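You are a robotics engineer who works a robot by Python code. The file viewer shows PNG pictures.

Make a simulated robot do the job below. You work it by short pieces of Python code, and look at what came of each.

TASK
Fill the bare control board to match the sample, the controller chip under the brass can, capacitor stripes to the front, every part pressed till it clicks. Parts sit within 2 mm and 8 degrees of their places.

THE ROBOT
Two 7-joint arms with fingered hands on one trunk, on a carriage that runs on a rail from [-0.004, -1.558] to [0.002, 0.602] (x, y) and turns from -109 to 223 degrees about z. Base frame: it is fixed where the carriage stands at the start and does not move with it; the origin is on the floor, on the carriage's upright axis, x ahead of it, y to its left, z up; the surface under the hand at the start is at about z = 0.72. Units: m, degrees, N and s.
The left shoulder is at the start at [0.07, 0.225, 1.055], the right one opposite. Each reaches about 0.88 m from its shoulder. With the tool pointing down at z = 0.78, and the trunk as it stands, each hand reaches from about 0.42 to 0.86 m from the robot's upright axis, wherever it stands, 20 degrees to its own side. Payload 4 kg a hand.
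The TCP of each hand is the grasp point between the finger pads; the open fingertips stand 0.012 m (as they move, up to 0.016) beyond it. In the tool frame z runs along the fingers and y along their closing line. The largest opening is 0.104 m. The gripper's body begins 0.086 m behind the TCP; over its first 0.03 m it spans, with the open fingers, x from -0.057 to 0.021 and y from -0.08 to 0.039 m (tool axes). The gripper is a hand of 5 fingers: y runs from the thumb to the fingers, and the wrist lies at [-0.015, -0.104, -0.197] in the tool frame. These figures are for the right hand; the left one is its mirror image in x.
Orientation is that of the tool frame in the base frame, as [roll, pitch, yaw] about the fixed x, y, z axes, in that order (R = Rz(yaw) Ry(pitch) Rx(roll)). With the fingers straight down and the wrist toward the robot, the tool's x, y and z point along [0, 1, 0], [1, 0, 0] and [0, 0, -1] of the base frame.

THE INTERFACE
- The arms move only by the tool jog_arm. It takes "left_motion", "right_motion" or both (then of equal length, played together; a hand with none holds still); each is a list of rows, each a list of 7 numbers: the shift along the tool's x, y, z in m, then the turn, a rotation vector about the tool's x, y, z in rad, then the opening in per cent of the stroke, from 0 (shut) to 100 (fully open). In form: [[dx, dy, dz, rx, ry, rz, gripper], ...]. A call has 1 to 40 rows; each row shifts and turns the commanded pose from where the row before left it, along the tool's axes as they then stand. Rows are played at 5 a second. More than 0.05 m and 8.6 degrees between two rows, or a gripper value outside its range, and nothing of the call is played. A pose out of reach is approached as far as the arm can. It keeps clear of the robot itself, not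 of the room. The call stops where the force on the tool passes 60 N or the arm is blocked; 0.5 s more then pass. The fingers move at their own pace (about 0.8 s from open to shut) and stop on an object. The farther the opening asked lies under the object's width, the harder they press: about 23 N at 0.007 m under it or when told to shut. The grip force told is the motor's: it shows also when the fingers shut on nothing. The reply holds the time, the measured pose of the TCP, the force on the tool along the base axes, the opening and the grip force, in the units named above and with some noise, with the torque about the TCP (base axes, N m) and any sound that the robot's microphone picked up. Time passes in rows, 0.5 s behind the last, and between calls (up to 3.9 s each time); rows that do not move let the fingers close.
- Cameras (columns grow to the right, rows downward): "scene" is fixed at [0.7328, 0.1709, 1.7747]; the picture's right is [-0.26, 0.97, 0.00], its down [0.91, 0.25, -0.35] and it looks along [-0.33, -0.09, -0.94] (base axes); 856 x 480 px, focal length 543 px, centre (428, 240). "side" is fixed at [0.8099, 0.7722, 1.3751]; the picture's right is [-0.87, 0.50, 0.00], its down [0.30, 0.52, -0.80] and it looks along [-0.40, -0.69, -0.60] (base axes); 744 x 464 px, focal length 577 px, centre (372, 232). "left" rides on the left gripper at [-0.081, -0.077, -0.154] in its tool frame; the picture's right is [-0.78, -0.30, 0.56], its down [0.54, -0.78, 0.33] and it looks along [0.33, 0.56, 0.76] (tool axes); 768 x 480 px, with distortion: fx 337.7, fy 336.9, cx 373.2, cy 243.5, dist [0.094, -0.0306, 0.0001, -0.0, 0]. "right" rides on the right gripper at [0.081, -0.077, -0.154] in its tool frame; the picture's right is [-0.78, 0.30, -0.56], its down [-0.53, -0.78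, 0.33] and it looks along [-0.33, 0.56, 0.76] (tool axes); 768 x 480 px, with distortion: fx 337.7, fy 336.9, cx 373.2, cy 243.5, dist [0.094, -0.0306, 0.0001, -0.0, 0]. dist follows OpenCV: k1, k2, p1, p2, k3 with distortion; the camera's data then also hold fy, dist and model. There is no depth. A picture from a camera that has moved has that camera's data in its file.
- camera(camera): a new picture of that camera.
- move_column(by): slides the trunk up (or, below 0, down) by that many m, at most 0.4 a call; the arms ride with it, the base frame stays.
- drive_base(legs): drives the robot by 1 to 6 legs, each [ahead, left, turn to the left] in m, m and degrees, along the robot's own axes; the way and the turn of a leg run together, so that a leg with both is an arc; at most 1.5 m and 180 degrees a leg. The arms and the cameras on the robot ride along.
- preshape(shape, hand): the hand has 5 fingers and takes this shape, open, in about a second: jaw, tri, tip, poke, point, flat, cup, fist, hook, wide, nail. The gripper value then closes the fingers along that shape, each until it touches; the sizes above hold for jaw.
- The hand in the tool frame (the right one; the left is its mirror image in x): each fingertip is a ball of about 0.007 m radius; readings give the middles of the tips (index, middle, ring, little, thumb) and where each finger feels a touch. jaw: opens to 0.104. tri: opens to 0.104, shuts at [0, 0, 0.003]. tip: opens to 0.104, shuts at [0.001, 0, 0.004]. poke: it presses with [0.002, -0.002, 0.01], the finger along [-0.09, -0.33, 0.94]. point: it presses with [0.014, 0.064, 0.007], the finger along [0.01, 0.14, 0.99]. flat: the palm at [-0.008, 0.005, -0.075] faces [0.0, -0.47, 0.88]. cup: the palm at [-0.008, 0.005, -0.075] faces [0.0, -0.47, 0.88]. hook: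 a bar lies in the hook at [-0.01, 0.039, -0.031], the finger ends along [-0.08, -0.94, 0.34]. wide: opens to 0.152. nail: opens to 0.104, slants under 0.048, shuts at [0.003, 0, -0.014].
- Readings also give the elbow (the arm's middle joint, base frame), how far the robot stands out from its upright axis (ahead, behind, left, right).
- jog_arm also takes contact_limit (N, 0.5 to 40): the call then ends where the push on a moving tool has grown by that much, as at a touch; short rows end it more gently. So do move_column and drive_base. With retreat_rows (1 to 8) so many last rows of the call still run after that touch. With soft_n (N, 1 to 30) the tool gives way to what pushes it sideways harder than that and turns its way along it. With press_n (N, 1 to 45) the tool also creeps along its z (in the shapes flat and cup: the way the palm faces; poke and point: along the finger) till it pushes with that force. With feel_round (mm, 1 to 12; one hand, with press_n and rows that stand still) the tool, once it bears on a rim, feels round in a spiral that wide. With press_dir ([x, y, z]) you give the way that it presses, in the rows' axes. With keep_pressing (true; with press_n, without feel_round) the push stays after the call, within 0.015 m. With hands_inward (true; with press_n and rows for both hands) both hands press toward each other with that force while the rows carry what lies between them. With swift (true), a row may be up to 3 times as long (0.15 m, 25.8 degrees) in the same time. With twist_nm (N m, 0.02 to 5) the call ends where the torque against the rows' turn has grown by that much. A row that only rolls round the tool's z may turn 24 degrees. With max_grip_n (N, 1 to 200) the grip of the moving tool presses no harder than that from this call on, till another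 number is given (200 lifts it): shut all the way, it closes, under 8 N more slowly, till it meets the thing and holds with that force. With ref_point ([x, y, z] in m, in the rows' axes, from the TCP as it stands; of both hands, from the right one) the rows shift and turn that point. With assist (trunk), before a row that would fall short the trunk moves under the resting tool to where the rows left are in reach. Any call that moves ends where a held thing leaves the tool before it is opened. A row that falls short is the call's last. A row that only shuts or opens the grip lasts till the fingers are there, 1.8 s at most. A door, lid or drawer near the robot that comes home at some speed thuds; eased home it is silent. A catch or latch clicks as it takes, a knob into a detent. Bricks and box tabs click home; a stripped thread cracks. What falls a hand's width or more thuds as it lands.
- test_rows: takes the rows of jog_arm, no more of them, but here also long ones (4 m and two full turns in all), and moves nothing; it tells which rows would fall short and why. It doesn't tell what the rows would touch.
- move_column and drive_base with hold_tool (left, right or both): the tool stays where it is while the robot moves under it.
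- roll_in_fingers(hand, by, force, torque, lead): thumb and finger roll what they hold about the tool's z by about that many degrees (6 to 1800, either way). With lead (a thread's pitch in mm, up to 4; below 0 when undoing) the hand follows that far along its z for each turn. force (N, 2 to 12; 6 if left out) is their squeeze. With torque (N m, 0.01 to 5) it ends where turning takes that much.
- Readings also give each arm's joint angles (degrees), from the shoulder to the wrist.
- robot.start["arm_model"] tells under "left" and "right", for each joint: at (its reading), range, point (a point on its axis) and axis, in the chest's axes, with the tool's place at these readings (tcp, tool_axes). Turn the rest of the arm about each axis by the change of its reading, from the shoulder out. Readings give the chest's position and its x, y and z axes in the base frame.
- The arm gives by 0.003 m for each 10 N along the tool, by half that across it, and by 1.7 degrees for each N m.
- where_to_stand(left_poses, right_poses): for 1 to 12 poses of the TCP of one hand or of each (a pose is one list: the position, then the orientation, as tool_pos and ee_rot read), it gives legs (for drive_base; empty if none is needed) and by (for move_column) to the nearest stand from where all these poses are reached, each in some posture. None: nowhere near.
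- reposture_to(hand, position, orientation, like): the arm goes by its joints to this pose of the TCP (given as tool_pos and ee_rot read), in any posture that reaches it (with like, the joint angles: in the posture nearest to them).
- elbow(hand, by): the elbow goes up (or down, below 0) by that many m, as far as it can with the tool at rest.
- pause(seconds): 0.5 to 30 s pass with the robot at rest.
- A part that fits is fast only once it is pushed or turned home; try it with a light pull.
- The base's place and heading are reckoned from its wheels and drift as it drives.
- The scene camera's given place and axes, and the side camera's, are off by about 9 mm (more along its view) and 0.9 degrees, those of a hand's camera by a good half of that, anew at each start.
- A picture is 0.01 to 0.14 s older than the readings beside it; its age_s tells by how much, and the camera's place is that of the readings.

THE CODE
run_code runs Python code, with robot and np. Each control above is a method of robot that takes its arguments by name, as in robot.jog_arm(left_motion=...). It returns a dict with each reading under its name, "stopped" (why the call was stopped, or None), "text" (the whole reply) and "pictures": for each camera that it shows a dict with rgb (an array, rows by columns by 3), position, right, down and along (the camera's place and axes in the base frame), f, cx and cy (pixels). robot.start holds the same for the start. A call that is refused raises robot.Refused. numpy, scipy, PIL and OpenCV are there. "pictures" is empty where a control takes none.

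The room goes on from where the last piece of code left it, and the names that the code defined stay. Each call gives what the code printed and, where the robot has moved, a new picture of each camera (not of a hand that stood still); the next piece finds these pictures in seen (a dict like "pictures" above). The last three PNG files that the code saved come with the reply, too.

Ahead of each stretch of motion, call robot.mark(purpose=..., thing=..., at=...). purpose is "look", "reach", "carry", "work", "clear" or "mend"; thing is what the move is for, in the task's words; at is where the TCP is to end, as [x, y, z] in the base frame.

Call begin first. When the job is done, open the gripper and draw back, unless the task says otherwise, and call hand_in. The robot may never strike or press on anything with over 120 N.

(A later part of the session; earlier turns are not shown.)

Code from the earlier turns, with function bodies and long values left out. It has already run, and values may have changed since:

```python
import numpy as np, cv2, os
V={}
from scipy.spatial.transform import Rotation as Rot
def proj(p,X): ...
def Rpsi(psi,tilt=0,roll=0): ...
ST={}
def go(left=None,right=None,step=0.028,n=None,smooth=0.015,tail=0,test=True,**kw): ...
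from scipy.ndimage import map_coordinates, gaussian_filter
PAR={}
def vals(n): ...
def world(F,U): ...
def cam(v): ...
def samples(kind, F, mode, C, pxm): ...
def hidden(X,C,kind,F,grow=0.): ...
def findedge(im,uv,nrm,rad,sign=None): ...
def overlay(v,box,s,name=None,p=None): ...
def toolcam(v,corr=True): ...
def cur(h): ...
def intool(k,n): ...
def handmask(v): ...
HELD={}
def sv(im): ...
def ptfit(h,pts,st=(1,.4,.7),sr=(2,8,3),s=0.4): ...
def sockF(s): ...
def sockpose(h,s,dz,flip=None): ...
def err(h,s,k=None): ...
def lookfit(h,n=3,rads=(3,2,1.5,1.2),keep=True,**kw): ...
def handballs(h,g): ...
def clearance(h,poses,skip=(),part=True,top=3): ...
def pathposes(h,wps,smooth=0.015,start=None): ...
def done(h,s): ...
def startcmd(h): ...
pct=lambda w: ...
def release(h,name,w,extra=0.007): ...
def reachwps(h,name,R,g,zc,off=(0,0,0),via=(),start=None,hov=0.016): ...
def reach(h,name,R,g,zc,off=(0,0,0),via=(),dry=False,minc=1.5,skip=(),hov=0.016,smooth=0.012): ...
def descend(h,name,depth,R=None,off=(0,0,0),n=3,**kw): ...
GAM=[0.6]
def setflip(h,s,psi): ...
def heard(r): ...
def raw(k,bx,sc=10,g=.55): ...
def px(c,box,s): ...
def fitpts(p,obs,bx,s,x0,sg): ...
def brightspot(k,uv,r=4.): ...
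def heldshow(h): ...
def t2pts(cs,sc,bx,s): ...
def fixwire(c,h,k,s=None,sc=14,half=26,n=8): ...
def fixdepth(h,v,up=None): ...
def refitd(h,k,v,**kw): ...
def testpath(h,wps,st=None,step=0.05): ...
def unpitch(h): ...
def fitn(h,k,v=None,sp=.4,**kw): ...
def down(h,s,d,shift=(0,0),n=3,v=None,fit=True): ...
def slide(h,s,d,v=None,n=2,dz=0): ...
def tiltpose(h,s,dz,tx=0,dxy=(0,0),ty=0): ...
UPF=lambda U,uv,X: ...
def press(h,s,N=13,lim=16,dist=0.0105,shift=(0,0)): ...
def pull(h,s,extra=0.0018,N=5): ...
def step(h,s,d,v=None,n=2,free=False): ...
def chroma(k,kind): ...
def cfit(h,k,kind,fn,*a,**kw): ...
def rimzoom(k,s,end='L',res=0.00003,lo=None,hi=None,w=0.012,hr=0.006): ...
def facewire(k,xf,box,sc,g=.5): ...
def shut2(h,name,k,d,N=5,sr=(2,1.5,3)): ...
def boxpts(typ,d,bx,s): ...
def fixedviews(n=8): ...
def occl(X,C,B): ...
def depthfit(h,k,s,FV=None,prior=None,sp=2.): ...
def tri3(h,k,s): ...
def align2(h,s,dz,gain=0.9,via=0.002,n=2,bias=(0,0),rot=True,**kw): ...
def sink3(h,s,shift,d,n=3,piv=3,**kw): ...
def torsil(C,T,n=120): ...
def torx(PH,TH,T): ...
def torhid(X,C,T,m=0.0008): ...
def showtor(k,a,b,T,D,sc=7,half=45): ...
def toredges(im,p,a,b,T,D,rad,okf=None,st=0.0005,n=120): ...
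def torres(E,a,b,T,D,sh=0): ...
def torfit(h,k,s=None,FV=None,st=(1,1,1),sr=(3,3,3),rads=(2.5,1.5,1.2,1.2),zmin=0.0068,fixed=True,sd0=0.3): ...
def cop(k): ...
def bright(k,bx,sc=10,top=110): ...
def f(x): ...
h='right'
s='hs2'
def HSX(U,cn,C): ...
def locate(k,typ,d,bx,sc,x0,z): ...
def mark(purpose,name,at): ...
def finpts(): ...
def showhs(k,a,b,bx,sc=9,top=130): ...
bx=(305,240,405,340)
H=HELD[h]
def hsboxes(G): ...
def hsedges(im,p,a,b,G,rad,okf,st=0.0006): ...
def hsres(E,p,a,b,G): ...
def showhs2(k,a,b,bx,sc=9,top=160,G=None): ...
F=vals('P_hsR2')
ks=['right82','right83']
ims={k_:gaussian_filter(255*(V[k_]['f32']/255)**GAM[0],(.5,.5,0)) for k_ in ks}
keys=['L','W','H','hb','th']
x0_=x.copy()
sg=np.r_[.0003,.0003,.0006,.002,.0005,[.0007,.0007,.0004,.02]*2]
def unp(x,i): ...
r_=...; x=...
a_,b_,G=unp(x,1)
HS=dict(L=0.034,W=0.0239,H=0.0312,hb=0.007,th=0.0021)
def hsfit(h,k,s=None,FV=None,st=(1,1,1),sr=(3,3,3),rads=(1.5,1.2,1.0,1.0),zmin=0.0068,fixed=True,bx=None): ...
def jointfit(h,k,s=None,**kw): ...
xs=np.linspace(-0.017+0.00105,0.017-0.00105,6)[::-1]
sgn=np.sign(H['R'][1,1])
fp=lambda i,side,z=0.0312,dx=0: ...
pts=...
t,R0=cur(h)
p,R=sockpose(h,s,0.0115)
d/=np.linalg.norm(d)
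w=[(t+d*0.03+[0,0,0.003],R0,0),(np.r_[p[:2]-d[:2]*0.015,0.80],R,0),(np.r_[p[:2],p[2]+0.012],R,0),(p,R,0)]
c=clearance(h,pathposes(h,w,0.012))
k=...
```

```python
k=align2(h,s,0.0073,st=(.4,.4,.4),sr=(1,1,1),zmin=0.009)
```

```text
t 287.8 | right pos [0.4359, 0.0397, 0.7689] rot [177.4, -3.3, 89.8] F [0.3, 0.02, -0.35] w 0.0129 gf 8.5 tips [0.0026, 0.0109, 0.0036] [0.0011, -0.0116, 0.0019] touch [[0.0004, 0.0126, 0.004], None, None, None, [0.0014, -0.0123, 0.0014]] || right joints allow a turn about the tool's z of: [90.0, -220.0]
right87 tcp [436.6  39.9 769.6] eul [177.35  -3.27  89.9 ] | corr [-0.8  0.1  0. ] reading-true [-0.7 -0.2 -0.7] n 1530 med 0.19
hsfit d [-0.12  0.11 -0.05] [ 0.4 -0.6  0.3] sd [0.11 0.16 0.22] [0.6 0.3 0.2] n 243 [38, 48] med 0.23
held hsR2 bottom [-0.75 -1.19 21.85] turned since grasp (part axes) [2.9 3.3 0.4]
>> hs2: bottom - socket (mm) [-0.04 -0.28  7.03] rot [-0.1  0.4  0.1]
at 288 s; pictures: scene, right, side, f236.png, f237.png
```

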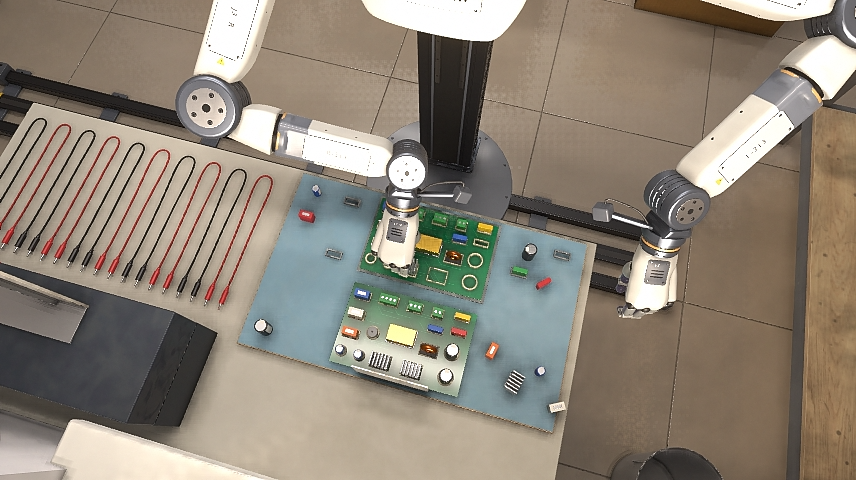

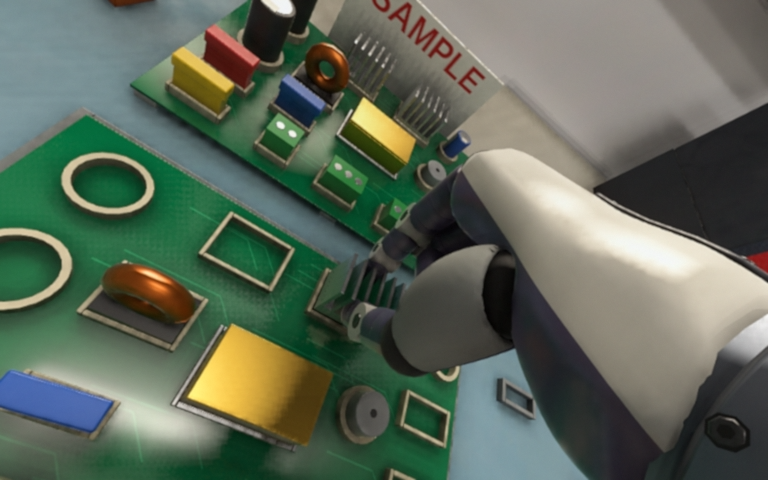

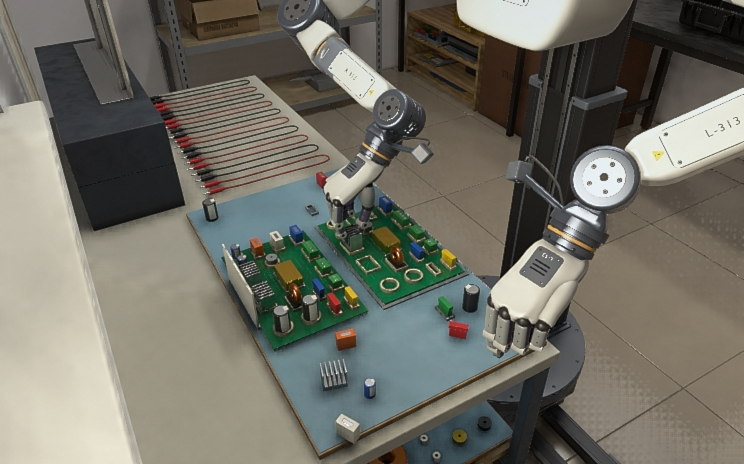

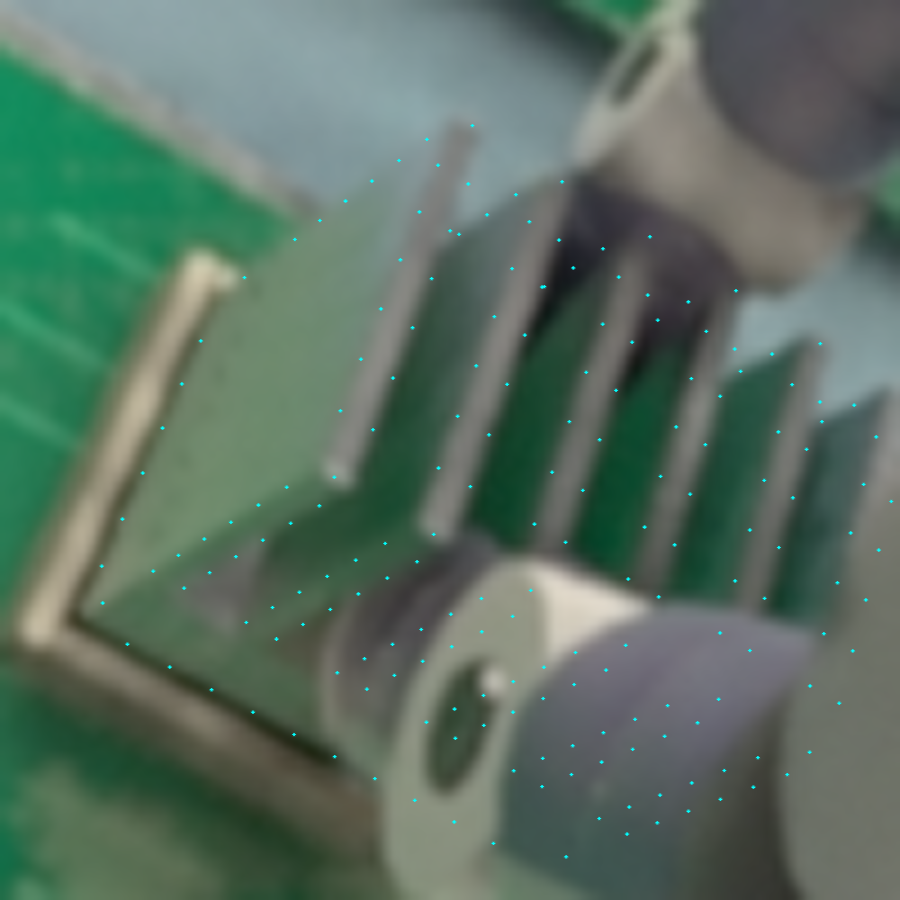

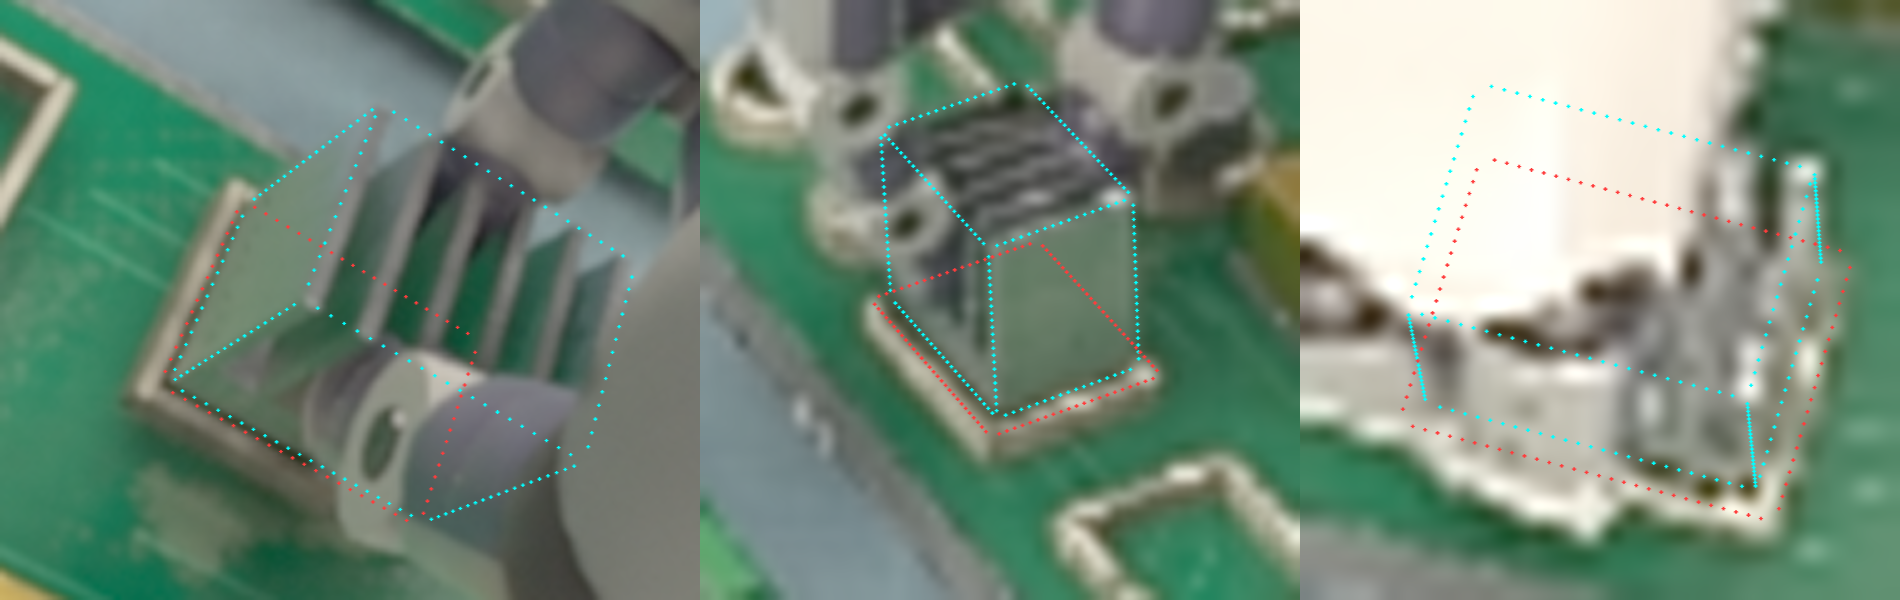

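```python
k=sink3(h,s,(0,0.05),3.6,sr=(1,2,1),zmin=0.009)
```

```text
t 289.3 | right pos [0.4378, 0.0391, 0.7647] rot [177.3, -2.8, 89.9] F [-0.1, 0.15, -0.22] w 0.0129 gf 8.9 tips [0.0026, 0.0109, 0.0036] [0.0011, -0.0116, 0.0019] touch [[-0.0004, 0.0121, 0.0036], None, None, None, [0.0013, -0.012, 0.0019]] || right joints allow a turn about the tool's z of: [90.0, -220.0]
right88 tcp [436.8  39.7 766.4] eul [177.24  -2.8   89.9 ] | corr [ 0.6 -0.   0.8] reading-true [ 1.  -0.6 -1.7] n 1521 med 0.2
hsfit d [ 0.06  0.   -0.07] [-0.   0.1  0.2] sd [0.13 0.17 0.24] [0.6 0.4 0.2] n 230 [34, 43] med 0.2
held hsR2 bottom [-0.66 -1.18 21.78] turned since grasp (part axes) [2.9 3.2 0.2]
>> hs2: bottom - socket (mm) [ 0.16 -0.48  3.87] rot [-0.4  0.3 -0. ]
at 289 s; pictures: scene, right, side, f238.png, f239.png
```

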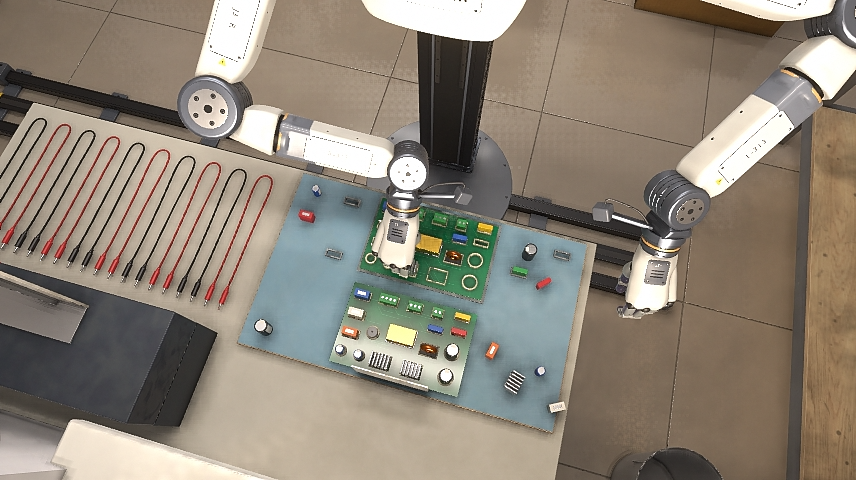

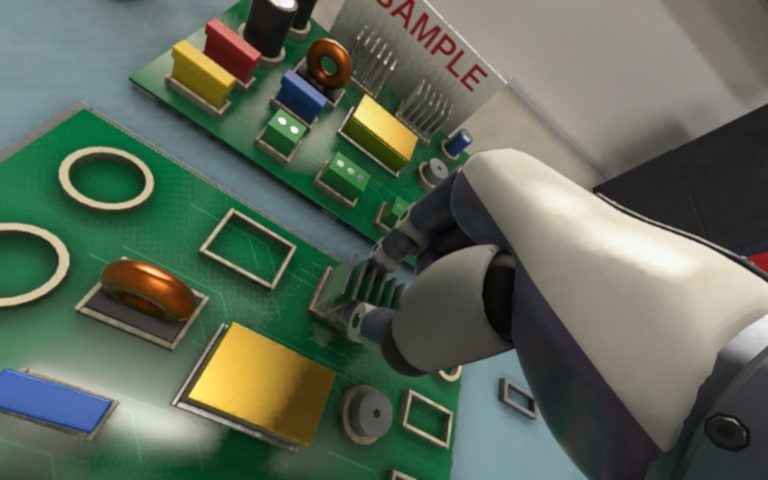

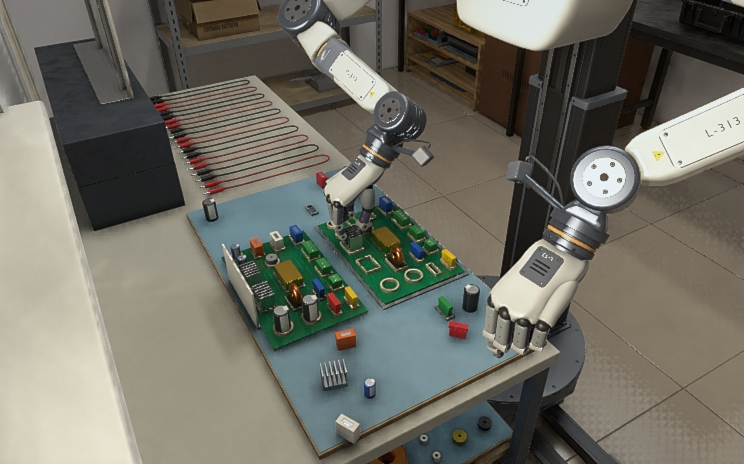

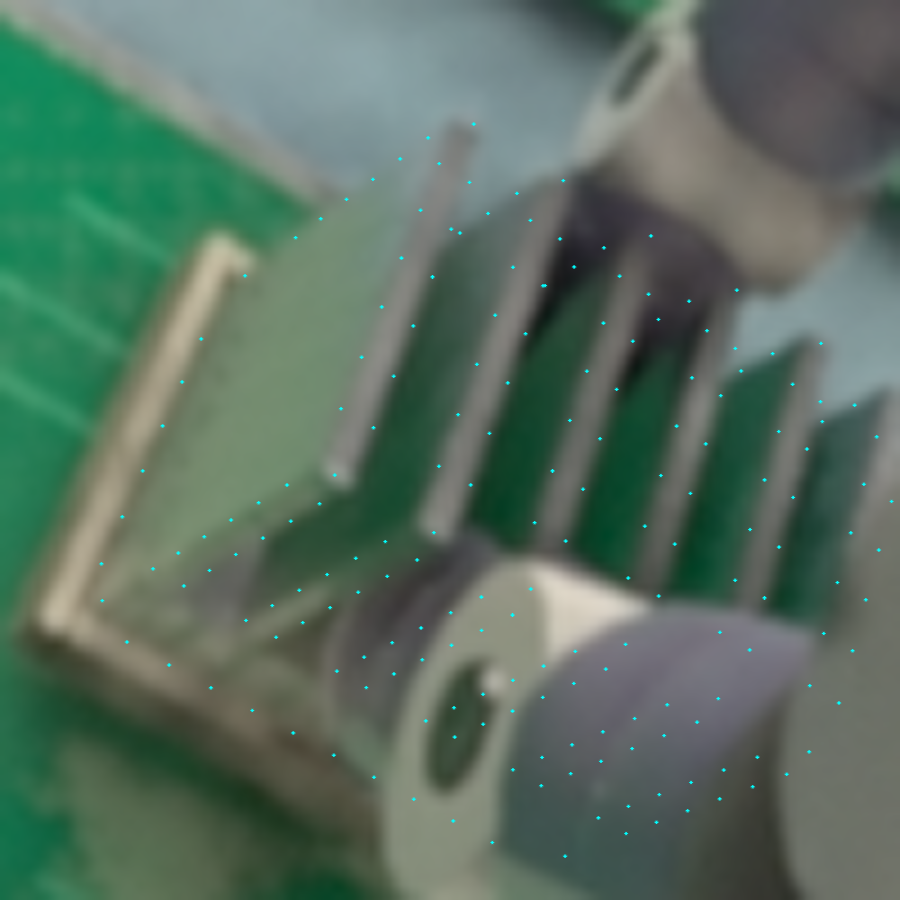

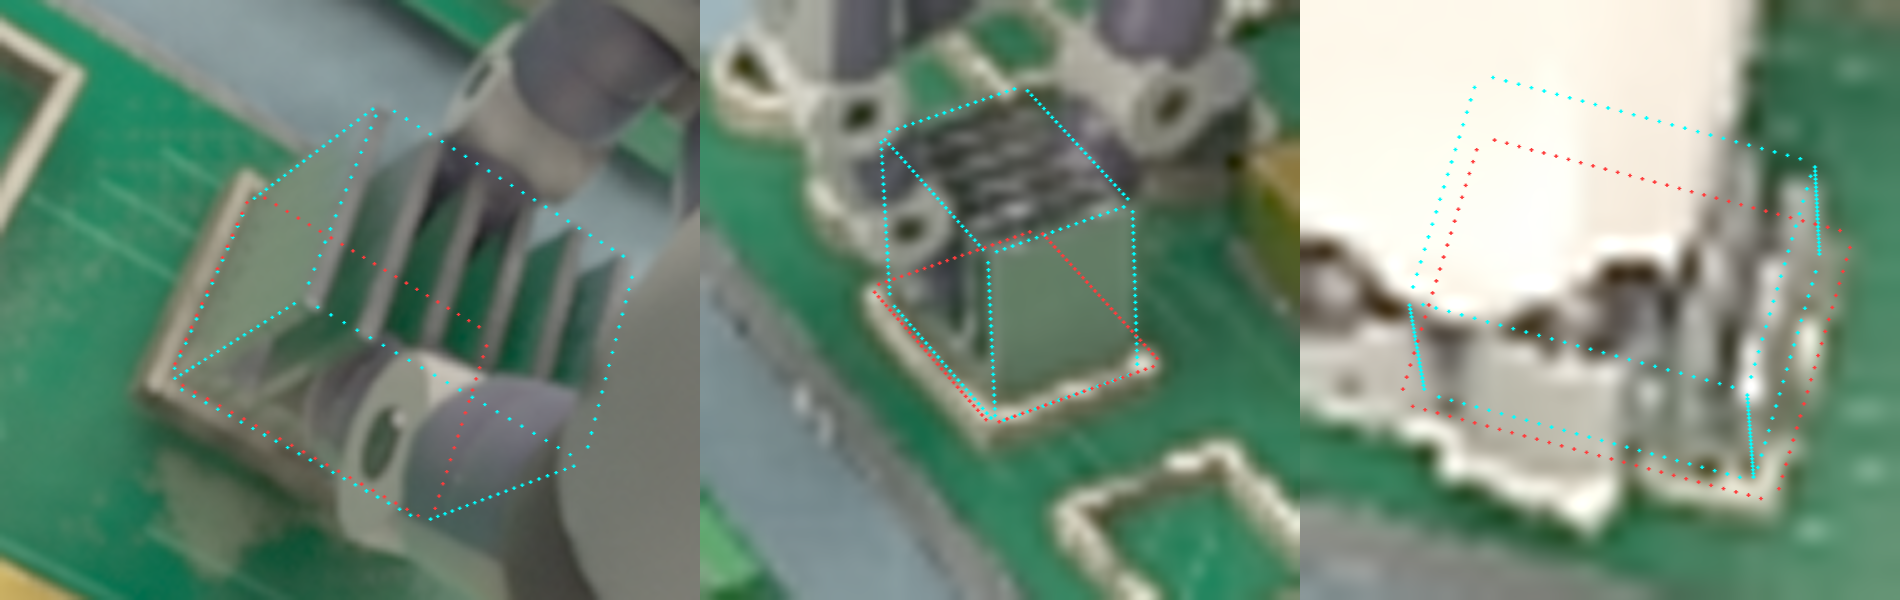

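```python
r=press(h,s,N=10,dist=0.009,lim=14); ok=heard(r)
if ok: pull(h,s,extra=0.0012,N=10)
k=lookfit(h,keep=False); F=sockF(s); sv(showhs2(k,F[:3],Rot.from_euler('z',F[3]).as_matrix(),bx,9,200)); print(ok)
```

```text
t 291.0 | right pos [0.4351, 0.04, 0.7624] rot [176.9, -2.9, 90.0] F [-1.4, -0.2, 11.7] w 0.0123 gf 10.0 tips [0.0011, 0.0111, 0.0033] [-0.0007, -0.0126, 0.0017] touch [[-0.0007, 0.0107, 0.0053], None, None, None, [-0.0006, -0.0115, 0.0001]] || right joints allow a turn about the tool's z of: [90.0, -220.0] || heard: snap
t 292.3 | right pos [0.4364, 0.0394, 0.7629] rot [177.4, -2.7, 89.8] F [-0.32, 1.27, -1.64] w 0.0132 gf 10.4 tips [0.0011, 0.0111, 0.0033] [0.0011, -0.0115, 0.0025] touch [[0.0005, 0.0104, 0.0051], None, None, None, [0.0009, -0.0124, 0.0009]] || right joints allow a turn about the tool's z of: [90.0, -220.0]
right89 tcp [437.   39.8 763. ] eul [177.25  -2.79  89.93] | corr [ 1.2 -0.  -1.1] reading-true [-0.6 -0.4 -0.1] n 1500 med 0.22
['heard: snap']
at 292 s; pictures: scene, right, side, f240.png
```

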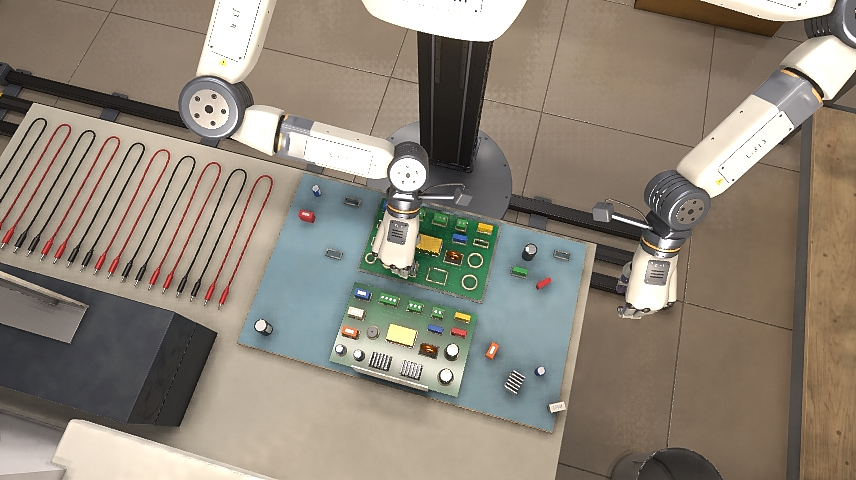

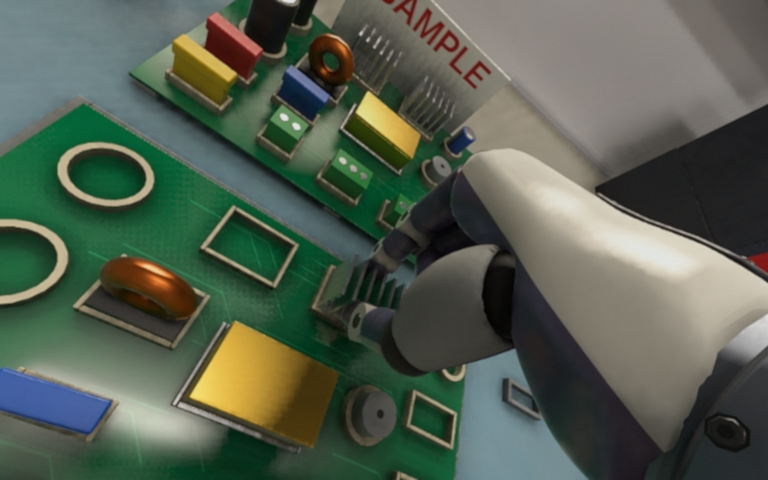

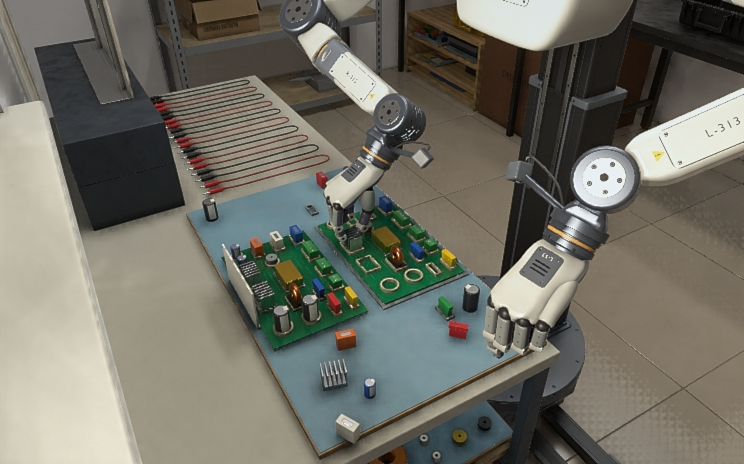

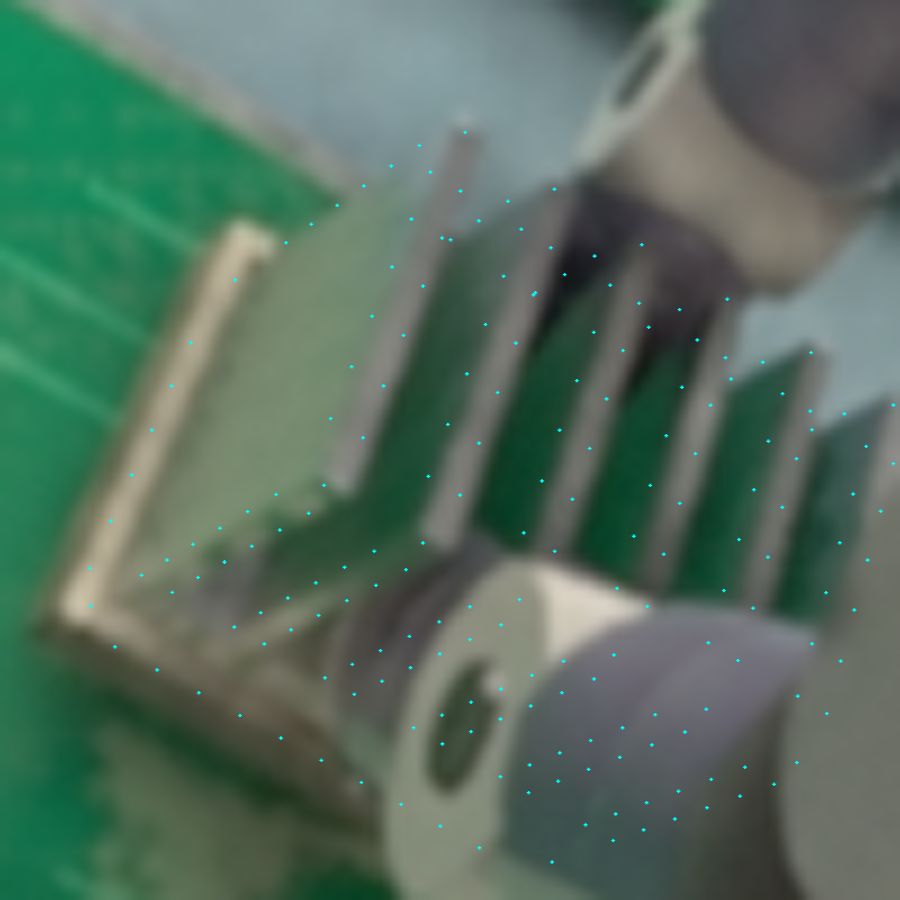

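```python
done(h,'hs2')
def bestviews(C,n=6,minz=0.3):
    res=[]
    for k_ in V:
        if k_[:4] not in('righ','left'): continue
        try: p=cam(k_)
        except Exception: continue
        v=np.array(p['position'])-C; d=np.linalg.norm(v)
        if (-v)@np.array(p['along'])<0.5*d: continue
        uv=proj(p,C[None])[0]; m=int(337*0.014/d)+3
        if m<uv[0]<768-m and m<uv[1]<480-m and handmask(k_)[int(uv[1])-m:int(uv[1])+m,int(uv[0])-m:int(uv[0])+m].max()==0 and v[2]/d>minz: res.append((d/np.sqrt(v[2]/d),k_,np.array(p['position'])))
    res.sort(key=lambda x:x[0]); out=[]
    for d,k_,c in res:
        if all(np.linalg.norm(c-c2)>0.02 for _,_,c2 in out): out.append((d,k_,c))
    return [(round(d,2),k_) for d,k_,c in out[:n]]
def topimg(k_,C,r,N=240,g=0.6):
    u=np.linspace(-r,r,N); gx,gy=np.meshgrid(u,u); X=np.c_[C[0]-gy.ravel(),C[1]-gx.ravel(),np.full(N*N,C[2])]  # up=+x, left=+y
    uv=proj(cam(k_),X).astype(np.float32).reshape(N,N,2); o=cv2.remap(V[k_]['f32'].astype(np.float32),uv[...,0],uv[...,1],cv2.INTER_CUBIC); return (255*(np.clip(o,0,255)/255)**g).astype(np.uint8)
rows=[]
for n in ['P_lcapR','P_lcapL','P_scR','P_scL','S_lcapA','S_sc1']:
    F=vals(n); C=np.array([F[0],F[1],F[2]+F[6]]); bv=bestviews(C); print(n,np.round(C*1000,1),bv); ims=[]
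    for d,k_ in bv:
        o=topimg(k_,C,F[4]*0.7); cv2.putText(o,n[2:]+' '+k_,(3,14),0,0.5,(255,255,0),1); cv2.circle(o,(120,120),int(120/1.4),(0,255,255),1); ims.append(o)
    while len(ims)<6: ims.append(np.zeros((240,240,3),np.uint8))
    rows.append(np.hstack(ims))
sv(np.vstack(rows))
```

```text
P_lcapR [ 624.8 -191.4  774.2] [(np.float64(0.13), 'right78'), (np.float64(0.26), 'right53'), (np.float64(0.5), 'right33'), (np.float64(0.83), 'left17')]
P_lcapL [343.5 265.8 774.2] [(np.float64(0.16), 'left24'), (np.float64(0.19), 'right50'), (np.float64(0.19), 'right63'), (np.float64(0.2), 'right55'), (np.float64(0.2), 'right36'), (np.float64(0.37), 'left0')]
P_scR [ 325.3 -191.1  759. ] [(np.float64(0.59), 'left37')]
P_scL [565.9 332.3 759. ] [(np.float64(0.5), 'left0')]
S_lcapA [575.5 165.4 781.9] [(np.float64(0.28), 'left3'), (np.float64(0.29), 'left6'), (np.float64(0.42), 'right77'), (np.float64(0.43), 'right0'), (np.float64(0.52), 'right55'), (np.float64(0.55), 'left11')]
S_sc1 [626.1  -1.4 766.7] [(np.float64(0.21), 'right83'), (np.float64(0.23), 'right82'), (np.float64(0.25), 'right81'), (np.float64(0.26), 'right85'), (np.float64(0.44), 'right1'), (np.float64(0.49), 'right0')]
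at 292 s; pictures: f241.png
```

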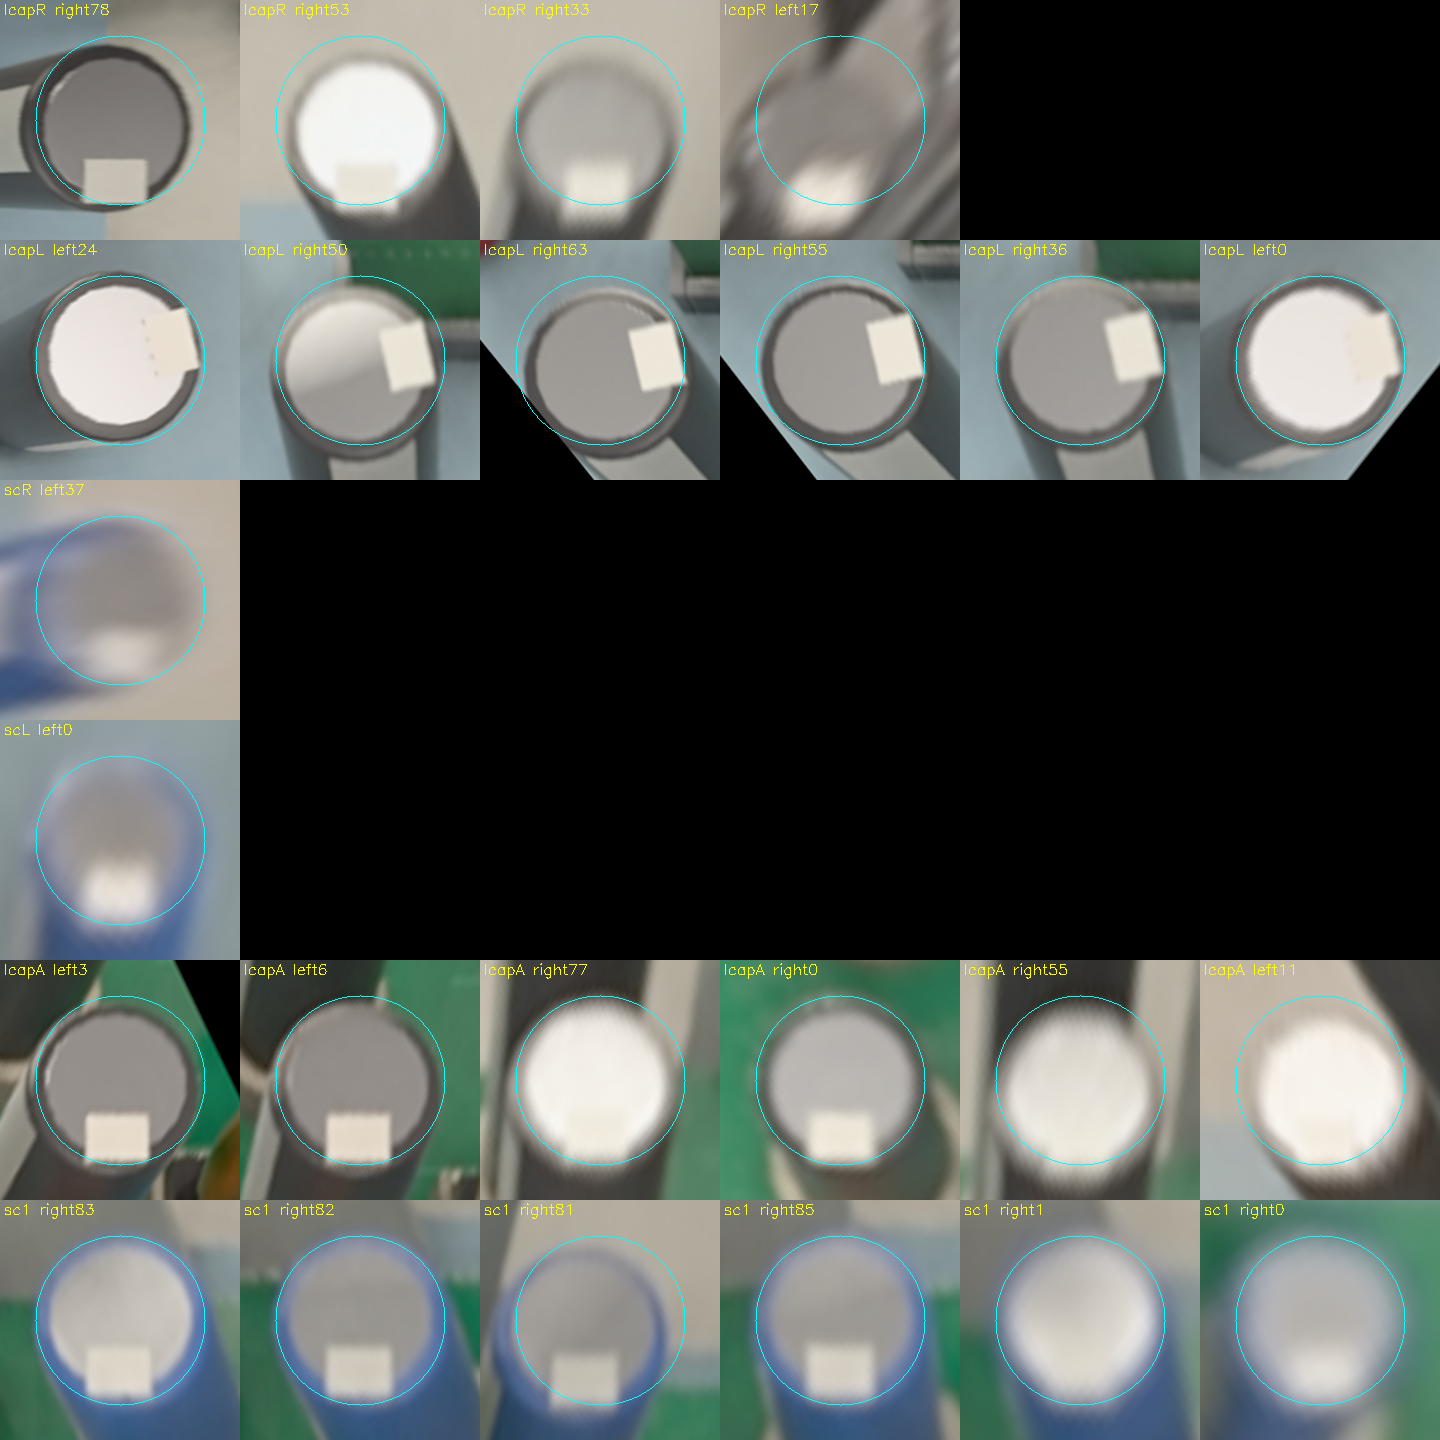

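```python
release('right','hsR2',0.024,0.008)
R=Rpsi(0); w=reachwps(h,'scR',R,pct(0.027),0.80,start=startcmd(h)); testpath(h,w,startcmd(h))
k=reach(h,'scR',R,pct(0.027),0.80,skip=['B_hs2'])
```

```text
t 294.6 | right pos [0.4355, 0.039, 0.7645] rot [177.3, -2.7, 89.8] F [0.14, 1.2, -1.5] w 0.0322 gf 0.1 tips [0.0, 0.0242, 0.0039] [-0.0001, -0.0251, 0.003] touch None || right joints allow a turn about the tool's z of: [90.0, -220.0]
every row is in reach
right fingertips at the last pose, as now bent (base frame): [[0.347, -0.192, 0.77], [0.319, -0.201, 0.822], [0.315, -0.217, 0.83], [0.314, -0.228, 0.836], [0.298, -0.191, 0.771]]
clearance right [(9.6, 'B_can', (0, 7)), (10.5, 'P_scR', (50, 0)), (16.7, 'mat', (0, 6))]
t 297.1 | right pos [0.3216, -0.1911, 0.7735] rot [179.7, 0.0, 89.8] F [-0.3, -0.5, -0.1] w 0.0261 gf 0.1 tips [-0.0002, 0.0225, 0.0045] [0.0004, -0.0222, 0.0031] touch None || right joints allow a turn about the tool's z of: [80.0, -70.0]
right90 tcp [ 322.8 -191.1  773.9] eul [ 1.7975e+02 -1.6000e-01  8.9830e+01] | corr [ 0.  -0.5  0.6] reading-true [-1.2 -0.  -0.4] n 659 med 0.19
top in tool (array([ 0.1,  2.6, 14.8]), np.float64(-89.8))
at 297 s; pictures: scene, right, side, f242.png
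```

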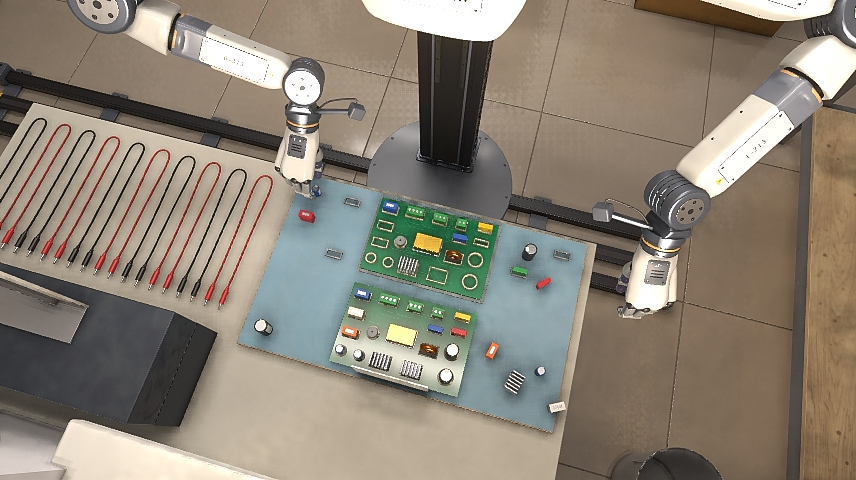

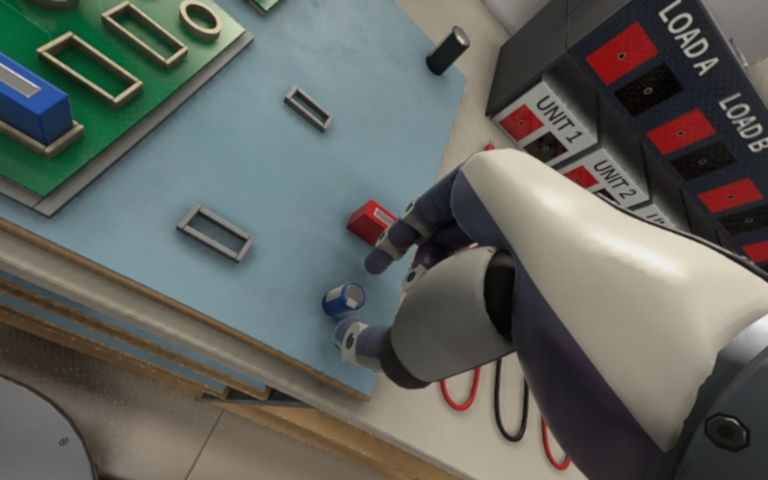

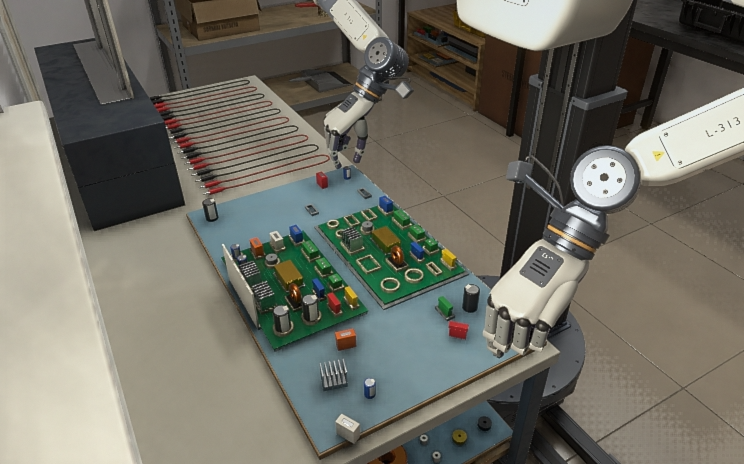

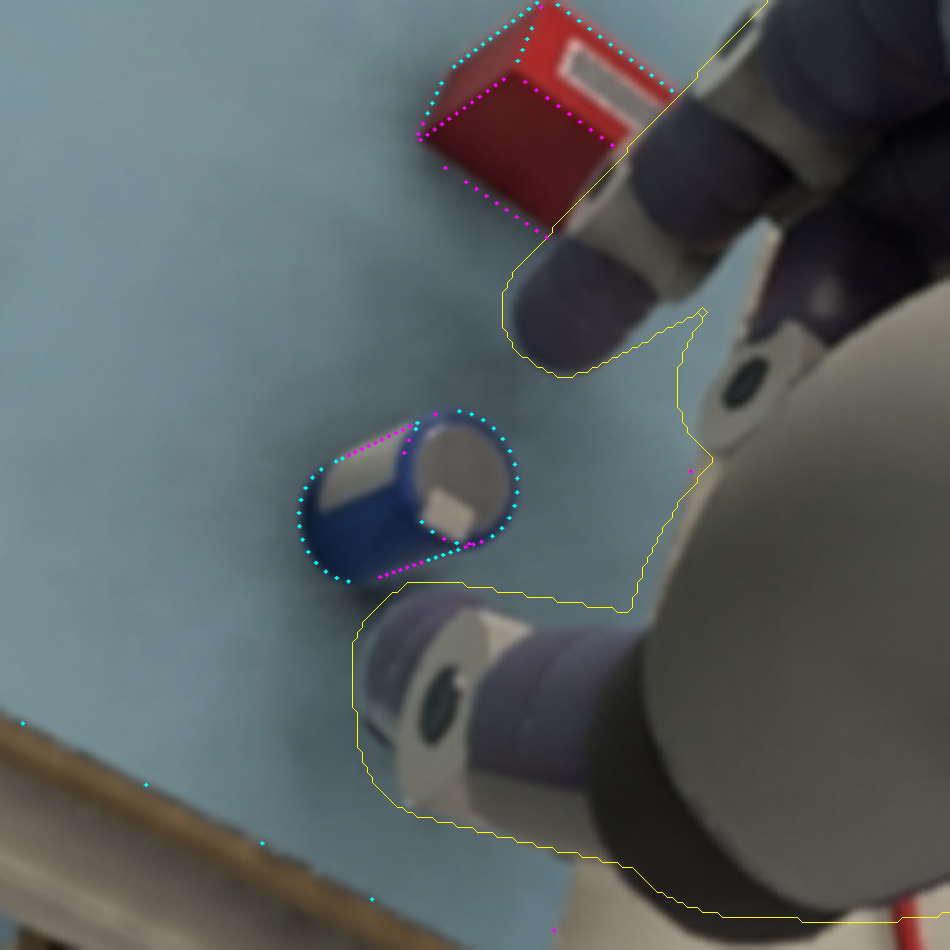

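```python
descend(h,'scR',0.008,R=Rpsi(0),contact_limit=2)
k=lookfit(h); print(intool(k,'P_scR')); F=vals('P_scR'); C=np.array([F[0],F[1],F[2]+F[6]])
o=topimg(k,C,F[4]*0.7,N=570); cv2.circle(o,(285,285),int(285/1.4),(0,255,255),1); cv2.line(o,(285,0),(285,570),(0,255,255),1)
sv(np.hstack([overlay(k,(305,250,400,345),6),o]))
```

```text
clearance right [(9.1, 'mat', (50, 6)), (12.0, 'P_redr', (50, 2)), (135.6, 'B_bluer', (50, 4))]
t 298.5 | right pos [0.3244, -0.1906, 0.7542] rot [-179.8, 0.1, 89.8] F [0.9, 0.3, -0.9] w 0.0261 gf 0.0 tips [-0.0002, 0.0225, 0.0045] [0.0004, -0.0222, 0.0031] touch None || right joints allow a turn about the tool's z of: [80.0, -70.0]
right91 tcp [ 326.1 -190.3  754.6] eul [-1.7986e+02 -6.0000e-02  8.9760e+01] | corr [-0.   0.1 -0.4] reading-true [-1.7 -0.3 -0.4] n 582 med 0.21
(array([-0.4, -0.6, -4.5]), np.float64(-89.8))
at 298 s; pictures: scene, right, side, f243.png
```

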